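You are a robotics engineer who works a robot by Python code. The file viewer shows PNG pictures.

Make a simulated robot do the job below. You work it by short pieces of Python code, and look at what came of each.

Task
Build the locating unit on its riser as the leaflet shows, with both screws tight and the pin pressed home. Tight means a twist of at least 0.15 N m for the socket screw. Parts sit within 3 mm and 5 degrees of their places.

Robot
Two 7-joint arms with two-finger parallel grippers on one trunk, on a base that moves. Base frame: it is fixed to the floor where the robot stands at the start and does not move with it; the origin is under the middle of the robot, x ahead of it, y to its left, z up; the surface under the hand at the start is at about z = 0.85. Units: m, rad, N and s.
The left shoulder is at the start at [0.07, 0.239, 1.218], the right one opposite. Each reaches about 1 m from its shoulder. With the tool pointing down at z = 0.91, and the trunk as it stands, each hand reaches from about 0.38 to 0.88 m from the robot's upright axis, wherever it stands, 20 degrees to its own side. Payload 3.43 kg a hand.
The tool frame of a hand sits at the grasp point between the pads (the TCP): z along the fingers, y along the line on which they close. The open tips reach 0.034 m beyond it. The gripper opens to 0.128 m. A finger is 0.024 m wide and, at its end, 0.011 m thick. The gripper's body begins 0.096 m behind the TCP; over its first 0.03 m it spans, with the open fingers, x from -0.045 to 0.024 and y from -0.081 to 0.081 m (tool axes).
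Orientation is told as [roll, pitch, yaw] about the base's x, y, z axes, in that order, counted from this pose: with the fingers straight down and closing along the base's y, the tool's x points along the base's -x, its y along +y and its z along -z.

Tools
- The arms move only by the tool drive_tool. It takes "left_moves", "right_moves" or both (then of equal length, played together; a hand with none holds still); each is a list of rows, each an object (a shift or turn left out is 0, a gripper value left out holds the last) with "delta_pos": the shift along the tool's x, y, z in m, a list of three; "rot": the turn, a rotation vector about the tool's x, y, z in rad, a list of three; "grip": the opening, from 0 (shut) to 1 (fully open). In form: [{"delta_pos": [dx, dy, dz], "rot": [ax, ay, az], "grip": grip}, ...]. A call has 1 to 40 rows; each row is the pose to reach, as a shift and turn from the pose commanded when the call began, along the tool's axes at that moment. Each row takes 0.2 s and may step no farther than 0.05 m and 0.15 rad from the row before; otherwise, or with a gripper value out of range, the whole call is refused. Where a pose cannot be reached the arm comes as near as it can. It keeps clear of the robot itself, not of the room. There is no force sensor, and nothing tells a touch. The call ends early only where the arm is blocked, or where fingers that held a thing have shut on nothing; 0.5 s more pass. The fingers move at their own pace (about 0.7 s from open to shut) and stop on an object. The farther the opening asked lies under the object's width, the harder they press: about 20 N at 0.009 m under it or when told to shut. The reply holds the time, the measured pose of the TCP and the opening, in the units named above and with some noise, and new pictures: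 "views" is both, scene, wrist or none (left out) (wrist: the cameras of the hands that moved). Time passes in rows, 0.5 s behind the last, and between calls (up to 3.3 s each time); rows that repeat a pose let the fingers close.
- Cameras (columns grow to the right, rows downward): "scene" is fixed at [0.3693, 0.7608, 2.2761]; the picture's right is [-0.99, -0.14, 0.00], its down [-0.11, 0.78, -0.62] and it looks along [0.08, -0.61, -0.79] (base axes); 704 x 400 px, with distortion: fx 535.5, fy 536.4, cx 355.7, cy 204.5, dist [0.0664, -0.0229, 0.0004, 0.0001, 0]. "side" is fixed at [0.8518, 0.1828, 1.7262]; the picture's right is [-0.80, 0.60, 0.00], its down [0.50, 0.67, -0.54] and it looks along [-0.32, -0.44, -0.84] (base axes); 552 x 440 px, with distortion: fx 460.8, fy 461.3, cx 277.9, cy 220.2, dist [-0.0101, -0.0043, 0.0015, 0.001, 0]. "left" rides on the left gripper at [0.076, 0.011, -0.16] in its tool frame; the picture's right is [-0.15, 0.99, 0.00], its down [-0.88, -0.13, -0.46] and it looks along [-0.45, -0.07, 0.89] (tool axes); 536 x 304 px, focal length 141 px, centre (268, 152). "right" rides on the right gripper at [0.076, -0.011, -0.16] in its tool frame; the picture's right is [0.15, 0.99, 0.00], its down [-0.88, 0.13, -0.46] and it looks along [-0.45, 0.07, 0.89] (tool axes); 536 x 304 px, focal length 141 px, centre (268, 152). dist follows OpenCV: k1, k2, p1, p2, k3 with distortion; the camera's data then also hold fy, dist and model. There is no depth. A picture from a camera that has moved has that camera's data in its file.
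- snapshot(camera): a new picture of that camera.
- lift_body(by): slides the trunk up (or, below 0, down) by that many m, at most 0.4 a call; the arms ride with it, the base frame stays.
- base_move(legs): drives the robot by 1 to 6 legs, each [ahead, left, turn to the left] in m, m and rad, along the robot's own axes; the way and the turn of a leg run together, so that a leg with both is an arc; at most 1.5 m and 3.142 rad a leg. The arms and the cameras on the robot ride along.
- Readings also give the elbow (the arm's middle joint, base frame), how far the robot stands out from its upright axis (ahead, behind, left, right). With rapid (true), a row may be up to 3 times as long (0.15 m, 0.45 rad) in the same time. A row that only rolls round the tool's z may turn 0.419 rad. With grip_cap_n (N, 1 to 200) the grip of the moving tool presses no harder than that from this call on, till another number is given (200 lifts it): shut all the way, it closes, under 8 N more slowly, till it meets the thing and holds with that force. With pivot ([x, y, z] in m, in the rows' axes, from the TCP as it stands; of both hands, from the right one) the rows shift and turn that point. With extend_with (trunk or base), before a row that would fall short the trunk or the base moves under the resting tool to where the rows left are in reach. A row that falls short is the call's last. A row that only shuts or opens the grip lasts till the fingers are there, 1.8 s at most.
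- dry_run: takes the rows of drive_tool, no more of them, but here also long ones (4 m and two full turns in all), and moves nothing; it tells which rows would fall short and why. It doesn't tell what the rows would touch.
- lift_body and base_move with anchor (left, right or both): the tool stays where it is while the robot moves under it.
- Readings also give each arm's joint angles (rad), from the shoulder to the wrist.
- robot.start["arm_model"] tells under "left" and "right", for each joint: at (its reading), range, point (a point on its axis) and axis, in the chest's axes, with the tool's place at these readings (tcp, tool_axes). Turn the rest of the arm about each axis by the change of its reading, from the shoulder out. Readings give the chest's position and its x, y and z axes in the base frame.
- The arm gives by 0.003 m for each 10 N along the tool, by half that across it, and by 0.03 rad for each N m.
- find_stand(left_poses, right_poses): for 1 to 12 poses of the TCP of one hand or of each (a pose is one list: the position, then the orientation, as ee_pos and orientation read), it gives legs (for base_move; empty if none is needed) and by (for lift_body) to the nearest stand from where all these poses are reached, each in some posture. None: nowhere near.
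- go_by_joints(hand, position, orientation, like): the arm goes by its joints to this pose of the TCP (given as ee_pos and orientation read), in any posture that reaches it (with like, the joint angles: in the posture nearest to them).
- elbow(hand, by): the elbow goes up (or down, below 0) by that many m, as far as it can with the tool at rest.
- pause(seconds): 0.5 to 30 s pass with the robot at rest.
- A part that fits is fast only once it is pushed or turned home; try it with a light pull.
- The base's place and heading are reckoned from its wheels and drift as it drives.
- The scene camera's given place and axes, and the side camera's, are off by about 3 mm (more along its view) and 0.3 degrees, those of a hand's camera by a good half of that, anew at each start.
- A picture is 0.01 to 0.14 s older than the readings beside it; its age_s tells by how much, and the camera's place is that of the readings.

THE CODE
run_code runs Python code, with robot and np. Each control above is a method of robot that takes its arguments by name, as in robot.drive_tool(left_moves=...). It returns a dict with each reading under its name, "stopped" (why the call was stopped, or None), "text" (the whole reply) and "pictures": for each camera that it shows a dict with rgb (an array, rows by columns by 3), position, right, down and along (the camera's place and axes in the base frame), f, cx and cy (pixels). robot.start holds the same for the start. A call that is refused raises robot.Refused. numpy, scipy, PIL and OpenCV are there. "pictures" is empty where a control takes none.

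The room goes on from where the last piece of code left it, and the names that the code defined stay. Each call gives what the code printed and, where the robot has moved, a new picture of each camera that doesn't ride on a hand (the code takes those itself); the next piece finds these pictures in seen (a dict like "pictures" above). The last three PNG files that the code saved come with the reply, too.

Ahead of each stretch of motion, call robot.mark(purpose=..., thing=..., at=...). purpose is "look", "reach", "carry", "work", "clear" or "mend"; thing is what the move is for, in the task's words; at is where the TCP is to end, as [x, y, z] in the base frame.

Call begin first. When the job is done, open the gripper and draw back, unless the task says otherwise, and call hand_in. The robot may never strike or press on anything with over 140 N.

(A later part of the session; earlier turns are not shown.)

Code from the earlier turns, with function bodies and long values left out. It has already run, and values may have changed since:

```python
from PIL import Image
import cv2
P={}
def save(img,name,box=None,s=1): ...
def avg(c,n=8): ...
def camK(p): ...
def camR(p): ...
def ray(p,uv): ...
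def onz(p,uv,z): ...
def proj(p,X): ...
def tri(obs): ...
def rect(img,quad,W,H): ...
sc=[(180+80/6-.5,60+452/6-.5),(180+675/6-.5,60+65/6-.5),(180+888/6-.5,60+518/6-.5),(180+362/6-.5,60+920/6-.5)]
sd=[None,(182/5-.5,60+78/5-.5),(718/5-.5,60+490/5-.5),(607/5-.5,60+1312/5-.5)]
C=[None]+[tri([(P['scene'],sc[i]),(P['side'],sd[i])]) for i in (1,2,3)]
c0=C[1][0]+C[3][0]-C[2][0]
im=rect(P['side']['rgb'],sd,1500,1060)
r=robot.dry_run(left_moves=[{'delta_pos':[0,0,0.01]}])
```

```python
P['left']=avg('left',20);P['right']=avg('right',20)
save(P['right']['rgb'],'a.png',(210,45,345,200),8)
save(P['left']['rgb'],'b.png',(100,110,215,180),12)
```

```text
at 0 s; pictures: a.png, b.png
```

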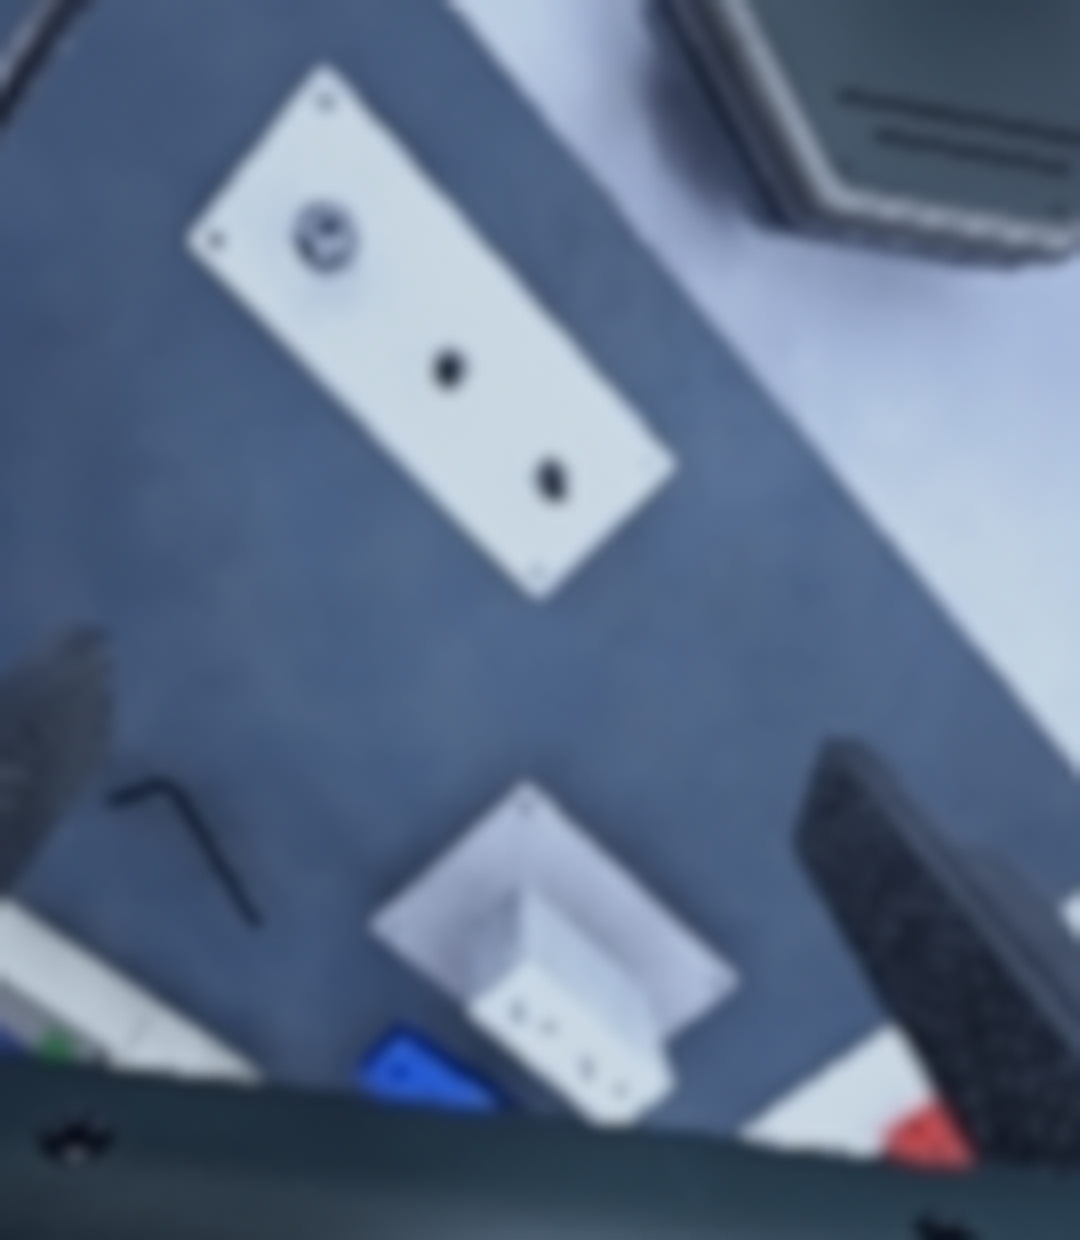

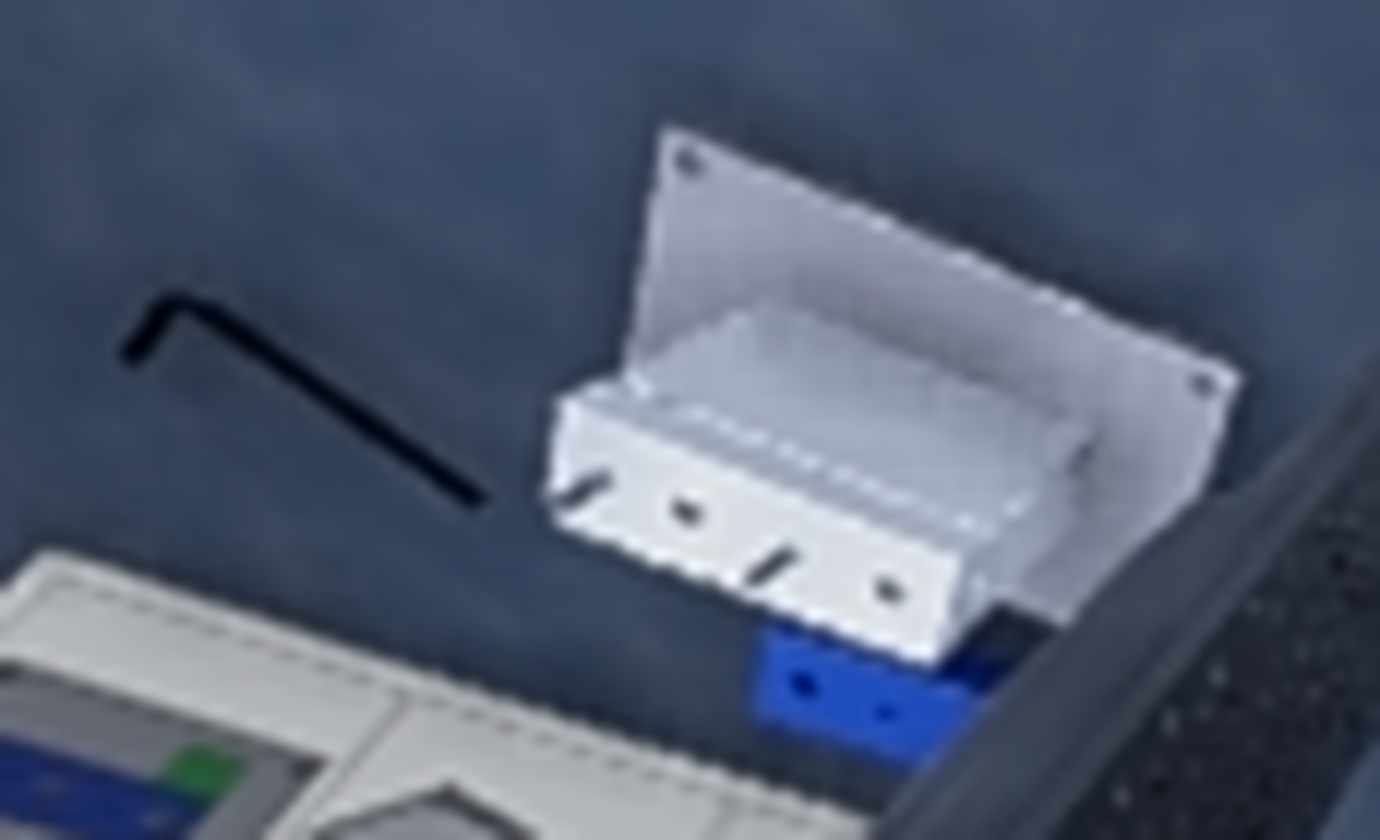

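```python
from scipy.optimize import least_squares
from scipy.spatial.transform import Rotation as Rot
from scipy.ndimage import map_coordinates
def fixc(p):
    if p['cx']==268.0: p['cx']=267.5;p['cy']=151.5
    return p
for c in P: fixc(P[c])
def z2(x,y,x0,y0,s): return (x0+x/s-.5,y0+y/s-.5)
sa=lambda x,y:z2(x,y,135,110,6); sb=lambda x,y:z2(x,y,140,300,6)
la=lambda x,y:z2(x,y,30,10,6); lb=lambda x,y:z2(x,y,205,100,10); lc=lambda x,y:z2(x,y,100,110,12)
ce=lambda x,y:z2(x,y,200,150,5); ra=lambda x,y:z2(x,y,210,45,8)
pts={
'sp1':dict(side=sa(809,112),left=la(203,260),right=ra(216,239)),
'sp2':dict(side=sa(958,111),left=la(186,98),right=ra(326,101),scene=ce(1111,180)),
'sp3':dict(side=sa(970,455),left=la(653,334),scene=ce(933,330)),
'sp4':dict(side=sa(807,456),left=la(641,467),scene=ce(863,277),right=ra(537,571)),
'rb2':dict(side=sa(591,606),left=lc(687,161),right=ra(526,806)),
'rb3':dict(side=sa(572,951),left=lc(1204,384)),
'h2':dict(side=sa(427,621),left=lc(686,511),right=ra(547,1026)),
'h1':dict(side=sa(415,747),left=lc(888,590),right=ra(620,1088)),
'b1':dict(side=sa(152,740),left=lc(803,684),right=ra(400,1072)),
'b2':dict(side=sa(147,799),left=lc(884,712)),
'b3':dict(side=sa(141,861),scene=ce(422,229)),
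'b4':dict(side=sa(137,912),scene=ce(401,246)),
'b5':dict(side=sa(131,974),scene=ce(375,267)),
't1':dict(side=sb(167,113),left=lb(139,765),scene=ce(297,387)),
't2':dict(side=sb(1030,109),left=lb(421,138)),
't3':dict(side=sb(1058,710),left=lb(897,384),scene=ce(359,856)),
't4':dict(side=sb(91,714),scene=ce(64,560)),
'y1':dict(side=sb(844,485),left=lb(661,467),scene=ce(369,709)),
'y2':dict(side=sb(843,401),left=lb(599,438),scene=ce(401,683)),
'y3':dict(side=sb(843,320),left=lb(537,408),scene=ce(433,657)),
'y4':dict(side=sb(842,256),left=lb(485,383)),
'g1':dict(side=sb(311,496),left=lb(479,789),scene=ce(198,550)),
'g2':dict(side=sb(318,412),left=lb(421,766)),
'g3':dict(side=sb(326,331),left=lb(361,741),scene=ce(262,502)),
'g4':dict(side=sb(332,268),left=lb(315,722),scene=ce(287,484)),
'kL':dict(side=sa(215,523),left=lc(480,502),right=ra(257,922)),
'kS':dict(side=sa(251,328),left=lc(126,358),right=ra(108,801),scene=ce(699,55)),
'kC':dict(side=sa(321,353),left=lc(178,298),right=ra(166,783),scene=ce(713,84)),
'pin':dict(side=sa(886,50),left=la(57,186),scene=ce(1053,112)),
's2':dict(side=sa(887,226),left=la(350,288),scene=ce(987,197)),
's1':dict(side=sa(889,342),left=la(510,365),scene=ce(926,247)),
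'd2':dict(side=sa(428,546),left=lc(562,501)),
'd1':dict(side=sa(417,660),left=lc(753,582)),
}
names=list(pts); cams=['scene','side','left','right']
def adj(p,d):
    q=dict(p); R=camR(p); R2=(R.T@Rot.from_rotvec(d[3:6]).as_matrix()).T
    q['position']=p['position']+R.T@d[:3]; q['right'],q['down'],q['along']=R2; return q
X0=np.array([tri([(P[c],uv) for c,uv in pts[n].items()])[0] for n in names])
def res(x):
    r=[];Q={c:adj(P[c],x[6*i:6*i+6]) for i,c in enumerate(cams)};X=x[24:].reshape(-1,3)
    for n,Xi in zip(names,X):
        for c,uv in pts[n].items(): r+=list((proj(Q[c],Xi)[0]-uv)/(0.6 if n[0] in 'kd' or n in('pin','s1','s2') else 0.2))
    for i,c in enumerate(cams):
        s=1 if i<2 else .6
        r+=list(x[6*i:6*i+6]/(s*np.array([.002,.002,.004,.004,.004,.004])))
    return np.array(r)
s=least_squares(res,np.r_[np.zeros(24),X0.ravel()],x_scale=0.001)
print(s.cost,s.x[:24].reshape(4,6))
X=dict(zip(names,s.x[24:].reshape(-1,3)))
for n in names: print(n,X[n])
Q={c:adj(P[c],s.x[6*i:6*i+6]) for i,c in enumerate(cams)}
d0=s.x[:24].reshape(4,6)
for a,b in [('b1','b2'),('b2','b3'),('b3','b4'),('b4','b5'),('y1','y2'),('y2','y3'),('y3','y4'),('h1','h2'),('kL','kC'),('kS','kC'),('t4','t1'),('t2','t1'),('sp3','sp2'),('rb3','rb2'),('y1','y4'),('g1','g4'),('b5','b1')]:
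    v=X[a]-X[b];print(a,b,round(np.linalg.norm(v[:2]),4),round(np.degrees(np.arctan2(v[1],v[0])),1))
```

```text
10.834389767825279 [[-0.      0.0001 -0.0002  0.0031 -0.0013 -0.0051]
 [ 0.0008 -0.0001  0.0043 -0.0023  0.0038  0.0004]
 [ 0.0006 -0.0002  0.0005  0.0004  0.001   0.0024]
 [-0.0007  0.0005 -0.0013 -0.001  -0.0013 -0.0001]]
sp1 [ 0.3625 -0.5038  0.8534]
sp2 [ 0.3109 -0.4655  0.8537]
sp3 [ 0.4192 -0.3186  0.8518]
sp4 [ 0.4713 -0.3563  0.8521]
rb2 [ 0.5816 -0.3425  0.8609]
rb3 [ 0.6669 -0.2269  0.8595]
h2 [ 0.6539 -0.3239  0.938 ]
h1 [ 0.6835 -0.2838  0.9377]
b1 [ 0.7435 -0.3838  0.8688]
b2 [ 0.757  -0.3632  0.8689]
b3 [ 0.7708 -0.343   0.8674]
b4 [ 0.7816 -0.3263  0.8671]
b5 [ 0.7948 -0.3067  0.8665]
t1 [ 0.8257 -0.2111  0.8536]
t2 [ 0.5965 -0.0434  0.8512]
t3 [0.7063 0.1052 0.851 ]
t4 [ 0.935  -0.0633  0.852 ]
y1 [0.7201 0.0186 0.8641]
y2 [ 0.7053 -0.0015  0.8642]
y3 [ 0.6905 -0.0212  0.8649]
y4 [ 0.6787 -0.0373  0.8657]
g1 [ 0.8508 -0.0745  0.8641]
g2 [ 0.8362 -0.0949  0.8635]
g3 [ 0.8213 -0.1152  0.863 ]
g4 [ 0.8095 -0.131   0.8629]
kL [ 0.6738 -0.4685  0.8501]
kS [ 0.6139 -0.5447  0.851 ]
kC [ 0.5985 -0.5155  0.8529]
pin [ 0.3563 -0.4583  0.9234]
s2 [ 0.393  -0.4073  0.8899]
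s1 [ 0.4289 -0.3589  0.8894]
d2 [ 0.6414 -0.3397  0.9526]
d1 [ 0.6689 -0.3021  0.9544]
b1 b2 0.0246 -123.2
b2 b3 0.0245 -124.4
b3 b4 0.0199 -123.0
b4 b5 0.0237 -123.9
y1 y2 0.0249 53.7
y2 y3 0.0247 52.9
y3 y4 0.02 53.9
h1 h2 0.0499 53.5
kL kC 0.0887 32.0
kS kC 0.033 -62.3
t4 t1 0.1838 53.5
t2 t1 0.2839 143.8
sp3 sp2 0.1825 53.6
rb3 rb2 0.1437 53.6
y1 y4 0.0695 53.5
g1 g4 0.07 53.8
b5 b1 0.0927 56.4
at 0 s; pictures: none, as the robot has not moved
```

```python
AM=robot.start['arm_model']
def fk(h,q,full=False):
    m=AM[h];R=np.eye(3);t=np.zeros(3);ps=[]
    for i in range(7):
        a=np.array(m['axis'][i]);a/=np.linalg.norm(a);p=np.array(m['point'][i])
        ps.append(R@p+t)
        Ri=Rot.from_rotvec(a*(q[i]-m['at'][i])).as_matrix()
        t=t+R@(p-Ri@p);R=R@Ri
    Rt=Rot.from_matrix(np.array(m['tool_axes']).T).as_matrix()
    out=(R@np.array(m['tcp'])+t,R@Rt)
    return out+(np.array(ps),) if full else out
R0=np.diag([-1.,1,-1])
def o2R(o): return Rot.from_euler('xyz',o).as_matrix()@R0
def R2o(R): return Rot.from_matrix(R@R0).as_euler('xyz')
def Rz(a): return Rot.from_euler('z',a).as_matrix()
def ik(h,p,R,q0):
    lo,hi=np.array(AM[h]['range']).T
    def f(q):
        pp,RR=fk(h,q);return np.r_[(pp-p)*10,Rot.from_matrix(RR@R.T).as_rotvec(),0.01*(q-q0)*np.array([1,1,1,1,1,1,0.1])]
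    s=least_squares(f,np.clip(q0,lo+1e-3,hi-1e-3),bounds=(lo,hi));return s.x,np.linalg.norm(s.fun[:6])
TH=np.radians(53.55);U=np.array([np.cos(TH),np.sin(TH),0]);W=np.array([np.sin(TH),-np.cos(TH),0]);Z=np.array([0,0,1.])
# base outline
for uv in [(354,322),(395,372),(440,380),(470,375),(526,335),(362,255)]: print(onz(Q['side'],uv,0.28))
print('edge',onz(Q['side'],(325,250),0.85)@W)
tg={'yel':((X['y2']+X['y3'])/2+Z*.027,TH),'grn':((X['g2']+X['g3'])/2+Z*.027,TH),'ris':(X['h2']+Z*.03,TH),'blk':(X['b3']+Z*.02,TH+np.pi),'blk2':(X['b3']+Z*.02,TH),'blkup':(X['b3']+Z*.15,TH),'s1':(X['s1']+Z*.03,TH),'pin':(X['pin'],TH),'key':((X['kL']+X['kC'])/2+Z*.035,np.radians(32))}
for bu,bw in [(0,0.04),(0,0.08),(0.05,0.08)]:
    Rb=Rz(TH-np.pi/2);cb=bu*U+bw*W+Rb@np.array([0.0058,-0.0024,1.2173])
    print(bu,bw)
    for n,(p,y) in tg.items():
        q,e=ik('left',Rb.T@(p-cb),Rb.T@o2R([0,0,y]),np.array(AM['left']['at'])*[1,1,1,1,1,1,0])
        el=Rb@fk('left',q,True)[2][3]+cb
        print('  ',n,np.round(q,2),round(e,3),np.round([el@U,el@W,el[2]],2))
```

```text
[ 0.3278 -0.0957  0.28  ]
[0.3338 0.0993 0.28  ]
[0.2406 0.1987 0.28  ]
[0.1555 0.2438 0.28  ]
[-0.0875  0.2683  0.28  ]
[ 0.1392 -0.2637  0.28  ]
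edge 0.46876214426545204
0 0.04
   yel [ 1.4   1.16 -1.61  1.93 -1.7   1.42 -0.78] 0.0 [0.62 0.31 1.18]
   grn [ 1.42  0.84 -1.57  1.32 -1.64  1.44 -1.08] 0.0 [0.54 0.42 1.17]
   ris [ 1.53  0.45 -1.54  1.46 -1.61  1.58 -0.56] 0.0 [0.4  0.51 1.2 ]
   blk [ 1.44  0.31 -1.59  0.88 -1.63  1.45  2.15] 0.0 [0.34 0.53 1.16]
   blk2 [ 1.44  0.31 -1.59  0.88 -1.63  1.45 -0.99] 0.0 [0.34 0.53 1.16]
   blkup [ 1.61  0.32 -1.54  0.92 -1.57  1.63 -0.97] 0.0 [0.34 0.53 1.23]
   s1 [ 1.45  0.23 -1.6   1.82 -1.69  1.55  0.02] 0.0 [0.3  0.53 1.17]
   pin [ 1.47 -0.06 -1.61  1.53 -1.66  1.53  0.03] 0.0 [0.18 0.53 1.18]
   key [ 1.44 -0.06 -1.61  0.67 -1.62  1.45 -1.22] 0.0 [0.18 0.53 1.16]
0 0.08
   yel [ 1.4   1.23 -1.63  2.06 -1.72  1.41 -0.73] 0.0 [0.63 0.32 1.19]
   grn [ 1.41  0.93 -1.57  1.49 -1.66  1.44 -1.  ] 0.0 [0.56 0.43 1.17]
   ris [ 1.52  0.5  -1.54  1.62 -1.61  1.59 -0.45] 0.0 [0.42 0.54 1.2 ]
   blk [ 1.43  0.41 -1.58  1.14 -1.66  1.46  2.3 ] 0.0 [0.38 0.55 1.16]
   blk2 [ 1.43  0.41 -1.58  1.14 -1.65  1.46 -0.84] 0.0 [0.38 0.55 1.16]
   blkup [ 1.6   0.43 -1.53  1.17 -1.57  1.63 -0.83] 0.0 [0.39 0.55 1.23]
   s1 [ 1.44  0.23 -1.6   1.93 -1.71  1.56  0.14] 0.0 [0.3  0.57 1.16]
   pin [ 1.47 -0.06 -1.62  1.65 -1.67  1.54  0.14] 0.0 [0.18 0.57 1.17]
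   key [ 1.44  0.06 -1.61  0.98 -1.65  1.46 -1.02] 0.0 [0.23 0.58 1.16]
0.05 0.08
   yel [ 1.39  1.14 -1.61  2.11 -1.74  1.43 -0.59] 0.0 [0.66 0.36 1.18]
   grn [ 1.41  0.87 -1.57  1.54 -1.67  1.45 -0.89] 0.0 [0.59 0.45 1.17]
   ris [ 1.52  0.4  -1.54  1.58 -1.61  1.58 -0.4 ] 0.0 [0.43 0.56 1.2 ]
   blk [ 1.44  0.33 -1.59  1.1  -1.66  1.46  2.35] 0.0 [0.39 0.56 1.16]
   blk2 [ 1.44  0.33 -1.59  1.1  -1.65  1.46 -0.79] 0.0 [0.39 0.56 1.16]
   blkup [ 1.6   0.34 -1.53  1.14 -1.56  1.63 -0.77] 0.0 [0.4  0.57 1.23]
   s1 [ 1.45  0.11 -1.61  1.83 -1.7   1.55  0.15] 0.0 [0.3  0.58 1.17]
   pin [ 1.47 -0.18 -1.63  1.5  -1.66  1.53  0.12] 0.0 [0.18 0.57 1.18]
   key [ 1.44 -0.07 -1.62  0.83 -1.64  1.46 -1.04] 0.0 [0.23 0.57 1.16]
at 0 s; pictures: none, as the robot has not moved
```

```python
def show(r,h='left'):
    print(r['clock'],r['stopped'],r[h+'_ee_pos'],r[h+'_orientation'],r[h+'_grip_width'],r[h+'_joint angles'])
robot.mark(purpose='reach',thing='yellow shim',at=[0.698,-0.011,0.892])
r=robot.base_move(legs=[[0.06,-0.02,-0.636]])
print(r['text'])
VIEWS=[]
def grab(r,tag,cs=('left','side'),n=12):
    v={'r':{k:x for k,x in r.items() if k!='pictures'},'tag':tag}
    for c in cs: v[c]=fixc(avg(c,n if c in('left','right') else 3))
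    VIEWS.append(v);return v
v=grab(r,'stand',('left','right','side','scene'))
save(v['left']['rgb'],'a.png',None,2.5);save(v['right']['rgb'],'b.png',None,2.5)
```

```text
clock: 2.3
left_ee_pos: [0.5351, -0.3664, 1.1595]
left_orientation: [0.003, 0.004, -0.643]
left_grip_width: 0.128
left_joint angles: [1.784, 0.307, -1.388, 1.607, -1.354, 1.808, -1.796]
left_elbow: [0.635, -0.0519, 1.31]
right_ee_pos: [0.168, -0.6134, 1.197]
right_orientation: [0.002, 0.001, -0.642]
right_grip_width: 0.1283
right_joint angles: [-0.202, 2.211, 0.415, 2.079, -0.948, 1.4, -2.487]
right_elbow: [-0.173, -0.5907, 1.4729]
trunk travel left (down, up): [-0.698, 0.242]
robot x, y, heading: [0.0492, -0.0412, -0.641]
stands out: [0.632, 0.299, 0.409, 0.665]
chest position: [0.0523, -0.0413, 1.2174]
chest axes: [[0.8009, -0.5988, -0.0034], [0.5988, 0.8009, 0.0006], [0.0023, -0.0025, 1.0]]
at 2 s; pictures: scene, side, a.png, b.png
```

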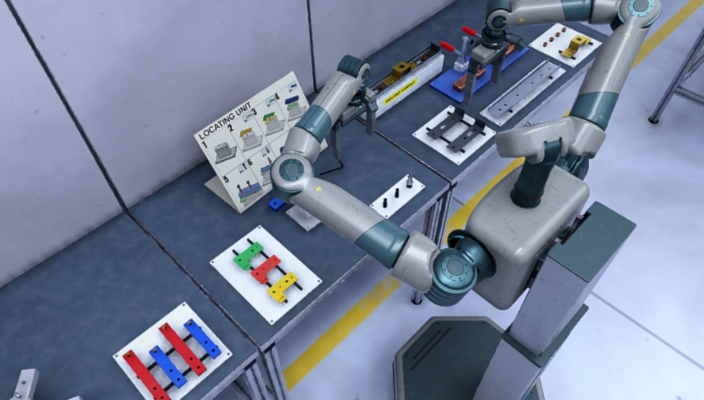

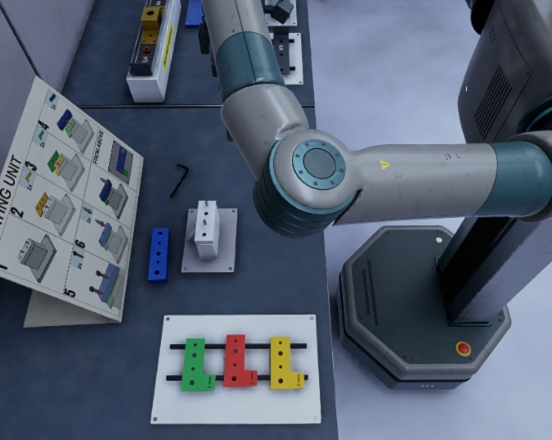

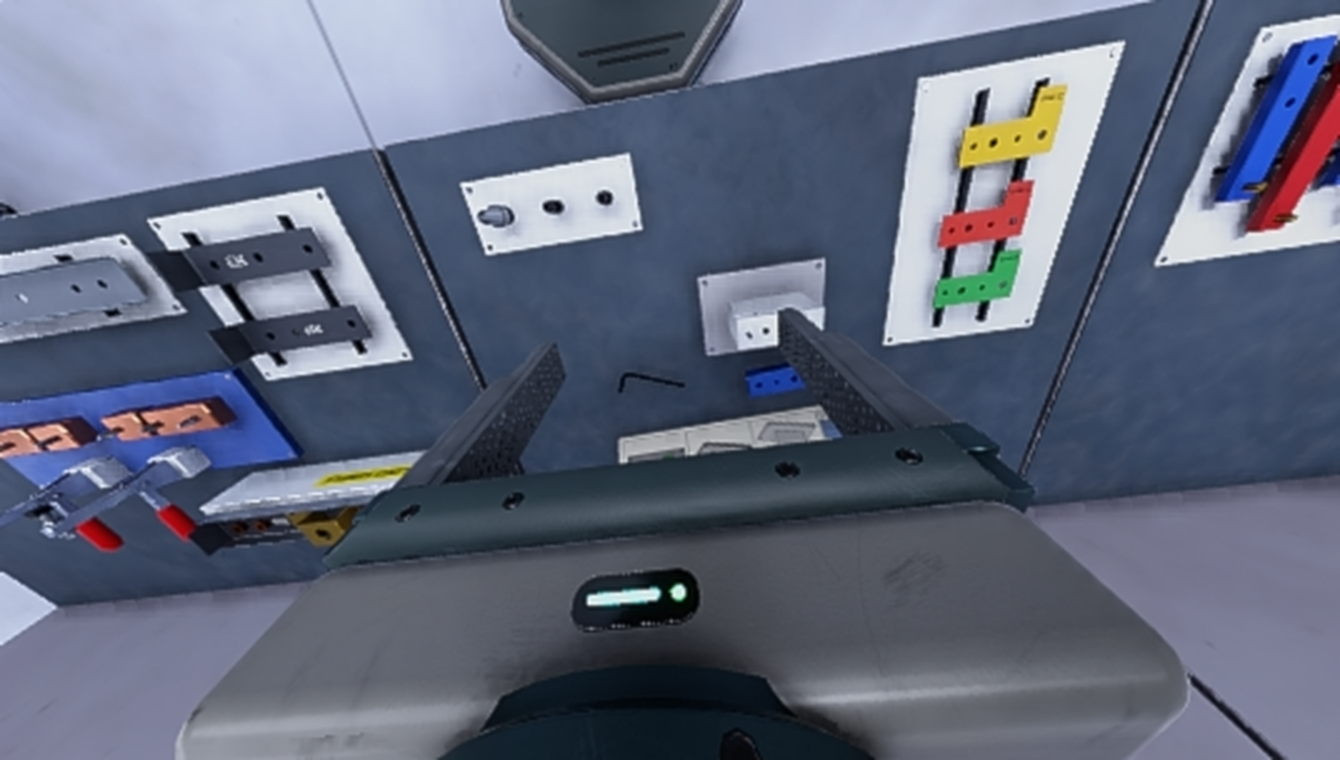

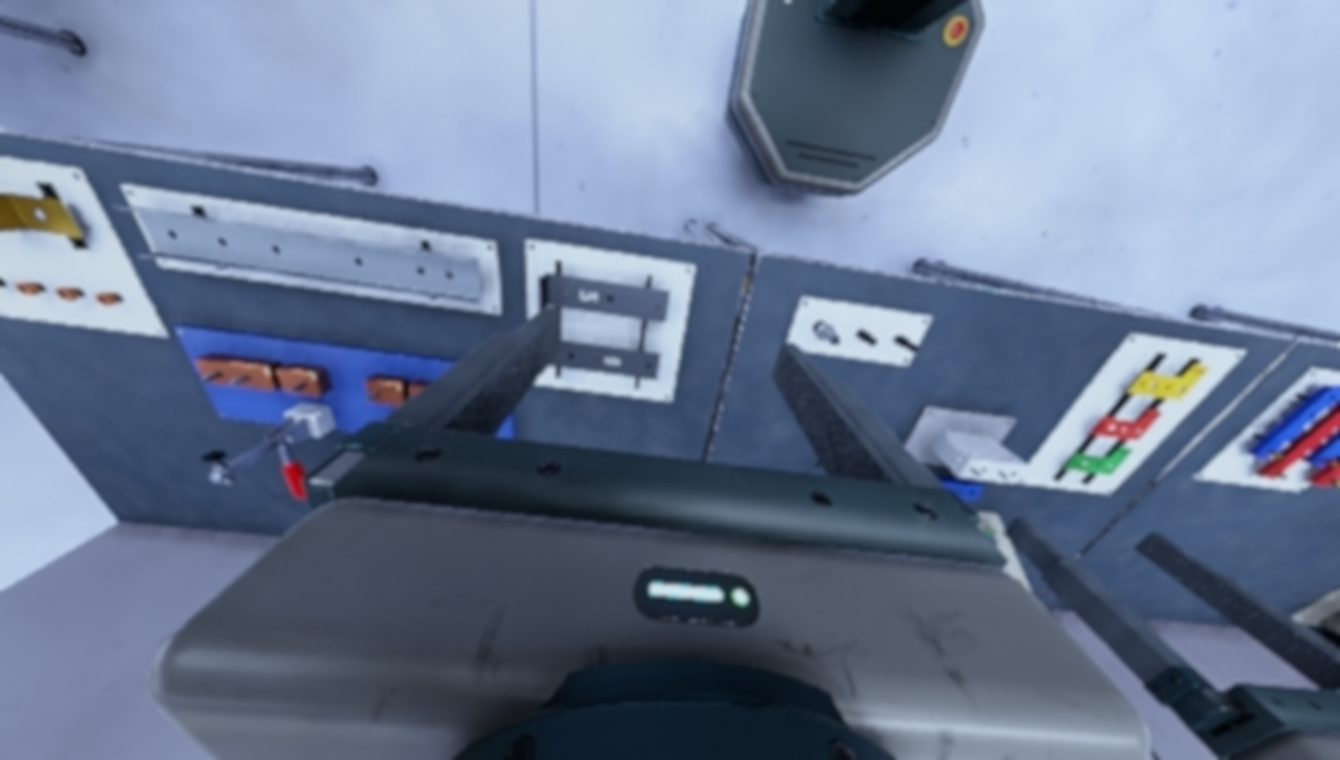

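```python
from scipy.interpolate import PchipInterpolator
CMD={h:[np.array(r[h+'_ee_pos']),o2R(r[h+'_orientation']),1.0] for h in('left','right')}
CMD['left'][1]=o2R([0.002,0.001,-0.642])
LOG=[]
def torows(h,poses):
    p0,Rc,g=CMD[h]
    return [{'delta_pos':[float(x) for x in Rc.T@(p-p0)],'rot':[float(x) for x in Rot.from_matrix(Rc.T@R).as_rotvec()],'grip':float(np.clip(g,0,1))} for p,R,g in poses]
def send(poses,h='left',rows=None,**kw):
    r=robot.drive_tool(**{h+'_moves':rows or torows(h,poses)},**kw)
    CMD[h]=[np.array(poses[-1][0]),np.array(poses[-1][1]),poses[-1][2]]
    e=np.array(r[h+'_ee_pos'])-CMD[h][0];er=Rot.from_matrix(o2R(r[h+'_orientation'])@CMD[h][1].T).as_rotvec()
    LOG.append((h,CMD[h],{k:x for k,x in r.items() if k!='pictures'}))
    print('t',r['clock'],'stop',r['stopped'],'pos',r[h+'_ee_pos'],'err(u,w,z)mm',np.round(np.array([e@U,e@W,e[2]])*1e3,1),'rot mrad',np.round(er*1e3,1),'grip',r[h+'_grip_width'],'q7',r[h+'_joint angles'][6])
    if r['stopped']: print(r['text'])
    return r
def plan(wps,h='left',step=0.04,rstep=0.14,nmin=2):
    # wps: (pos,R or None,grip or None); one smooth eased path through them
    p0,Rc,g0=CMD[h];ps=[p0];Rs=[Rc];gs=[g0]
    for p,R,g in wps:
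        ps.append(np.array(p,float));Rs.append(Rs[-1] if R is None else R);gs.append(gs[-1] if g is None else g)
    rv=[Rot.from_matrix(Rc.T@R).as_rotvec() for R in Rs]
    t=[0]
    for i in range(1,len(ps)):
        t.append(t[-1]+max(np.linalg.norm(ps[i]-ps[i-1])/step,np.linalg.norm(rv[i]-rv[i-1])/rstep,0.5))
    F=PchipInterpolator(t,np.c_[ps,rv,gs])
    n=max(nmin,int(np.ceil(t[-1])))
    while True:
        w=np.minimum(1,np.minimum(np.arange(1,n+1),np.arange(n,0,-1))/2.5);s=np.cumsum(w)/w.sum()*t[-1]
        Y=F(np.r_[0,s])
        dR=[ (Rot.from_rotvec(a).inv()*Rot.from_rotvec(b)).magnitude() for a,b in zip(Y[:-1,3:6],Y[1:,3:6])]
        if np.linalg.norm(np.diff(Y[:,:3],axis=0),axis=1).max()<=step*1.12 and max(dR)<=min(rstep*1.1,0.148):break
        n+=1
    return [(y[:3],Rc@Rot.from_rotvec(y[3:6]).as_matrix(),y[6]) for y in Y[1:]]
def go(wps,h='left',step=0.04,rstep=0.14,nmin=2,**kw): return send(plan(wps,h,step,rstep,nmin),h,**kw)
def grip(g,h='left',n=1,**kw): return send([(CMD[h][0],CMD[h][1],g)]*n,h,**kw)
RU=o2R([0,0,TH])
gy=X['y1']-0.036*U
robot.mark(purpose='reach',thing='yellow shim',at=[float(gy[0]),float(gy[1]),0.892])
r=go([([gy[0],gy[1],0.945],RU,0.058/0.128)])
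v=grab(r,'above_yellow',('left','side','scene'))
save(v['left']['rgb'],'a.png',None,2.5)
def rel(v,h='left'):
    R=o2R(v['r'][h+'_orientation']);p=v[h]
    return R.T@(p['position']-v['r'][h+'_ee_pos']),Rot.from_matrix(R.T@camR(p).T).as_rotvec()
V0=dict(P);V0['r']=robot.start;V0['tag']='start'
for vv in [V0]+VIEWS: print(rel(vv))
print(rel(V0,'right'),rel(VIEWS[0],'right'))
```

```text
t 6.2 stop None pos [0.6968, -0.01, 0.9443] err(u,w,z)mm [-0.8 -1.7 -0.7] rot mrad [-2.4  1.8  2.4] grip 0.0575 q7 -0.749
(array([ 0.076 ,  0.0107, -0.1603]), array([-0.3463, -0.4057,  1.6811]))
(array([ 0.0769,  0.0105, -0.1594]), array([-0.3501, -0.4077,  1.6791]))
(array([ 0.0755,  0.0111, -0.1604]), array([-0.3512, -0.4044,  1.6824]))
(array([ 0.0765, -0.0096, -0.1574]), array([-0.3885, -0.3373,  1.393 ])) (array([ 0.0772, -0.0134, -0.159 ]), array([-0.388 , -0.3366,  1.3948]))
at 6 s; pictures: scene, side, a.png
```

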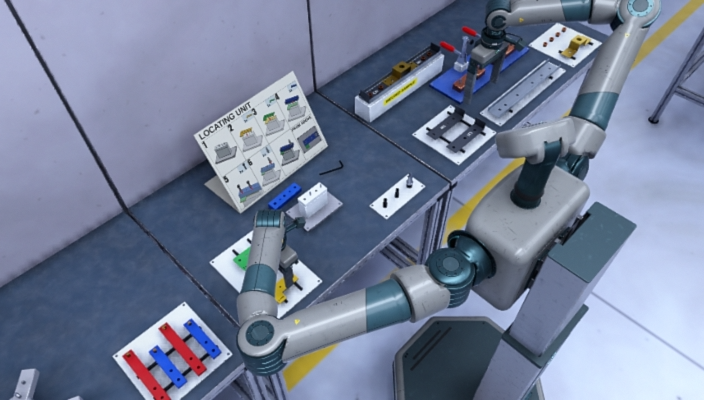

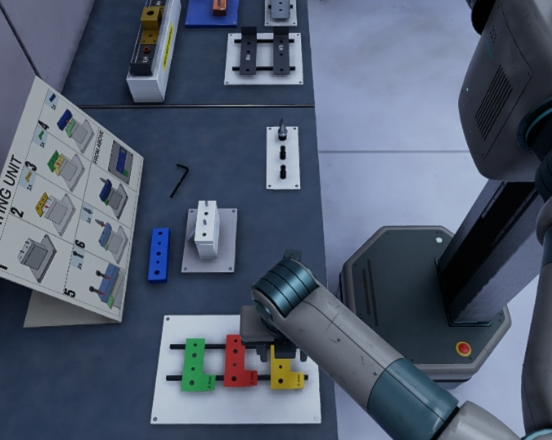

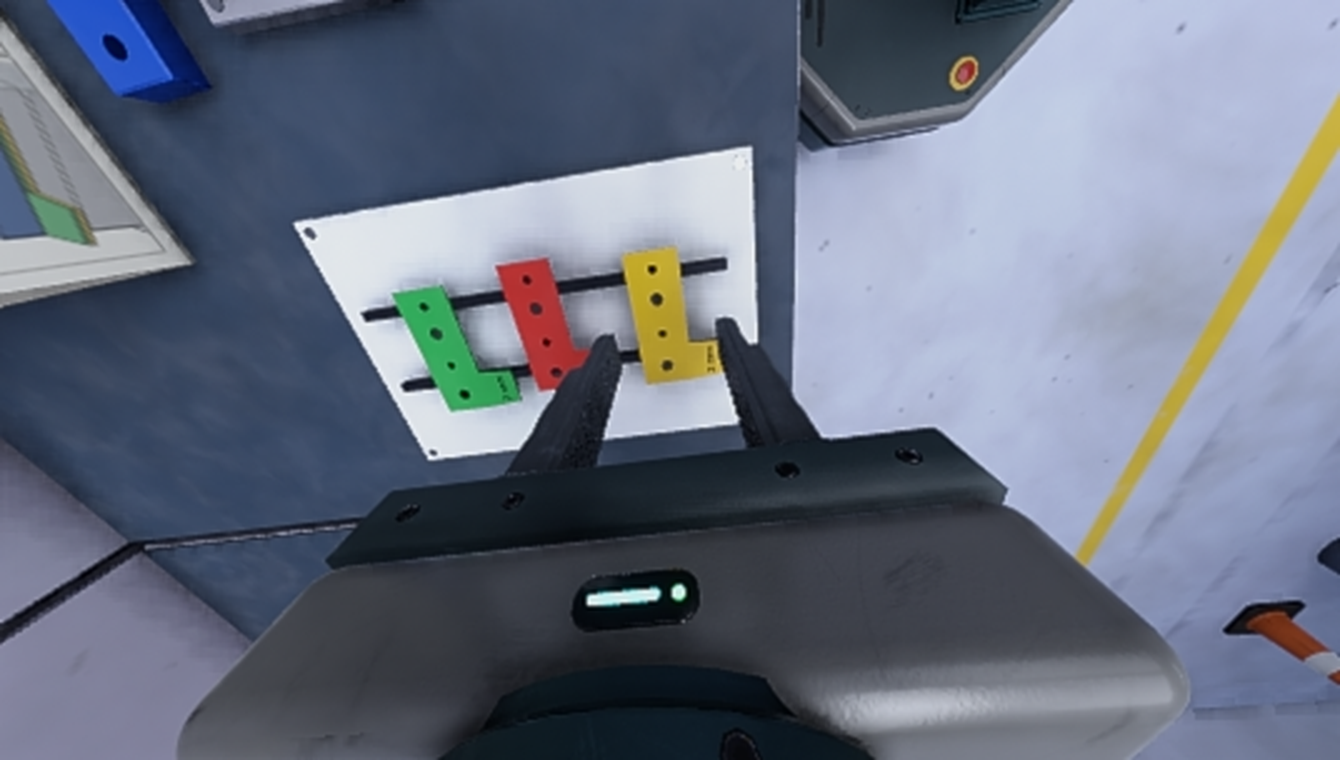

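```python
V=-W
def ortho(p,c,yaw,z,ha,hb,s=8000):
    a=np.arange(-ha,ha,1/s)+.5/s;b=np.arange(-hb,hb,1/s)+.5/s
    A,B=np.meshgrid(a,-b)
    Pw=np.c_[A.ravel(),B.ravel(),0*A.ravel()]@Rz(yaw).T+[c[0],c[1],z]
    uv=fproj(p,Pw).astype(np.float32).reshape(A.shape+(2,))
    return cv2.remap(p['rgb'],uv[...,0],uv[...,1],cv2.INTER_CUBIC)
def fproj(p,X):
    R=p.get('R');R=camR(p) if R is None else R
    Xc=(np.atleast_2d(X)-p['position'])@R.T;x=Xc[:,0]/Xc[:,2];y=Xc[:,1]/Xc[:,2]
    if 'dist' in p:
        k1,k2,p1,p2,k3=p['dist'];r2=x*x+y*y;k=1+k1*r2+k2*r2*r2
        x,y=x*k+2*p1*x*y+p2*(r2+2*x*x),y*k+p1*(r2+2*y*y)+2*p2*x*y
    return np.c_[p['f']*x+p['cx'],p.get('fy',p['f'])*y+p['cy']]
def grid(im,s=8000,d=0.01):
    im=im.copy();h,w=im.shape[:2]
    for i in range(-30,31):
        for j in range(-30,31):
            cv2.circle(im,(int(w/2+i*d*s),int(h/2+j*d*s)),3 if i==j==0 else 1,(255,0,255),-1)
    return im
ims=[grid(ortho(Q['side'],X['y2'],TH,0.865,0.07,0.05)),grid(ortho(adj(v['left'],d0[2]),X['y2'],TH,0.865,0.07,0.05))]
Image.fromarray(np.vstack(ims)).save('a.png')
ims=[grid(ortho(Q['side'],(X['h1']+X['h2'])/2,TH,0.938,0.07,0.025)),grid(ortho(Q['side'],X['b3'],np.radians(56.4),0.868,0.07,0.025)),grid(ortho(adj(VIEWS[0]['left'],d0[2]),X['y2'],TH,0.865,0.07,0.045))]
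Image.fromarray(np.vstack(ims)).save('b.png')
```

```text
at 6 s; pictures: a.png, b.png
```

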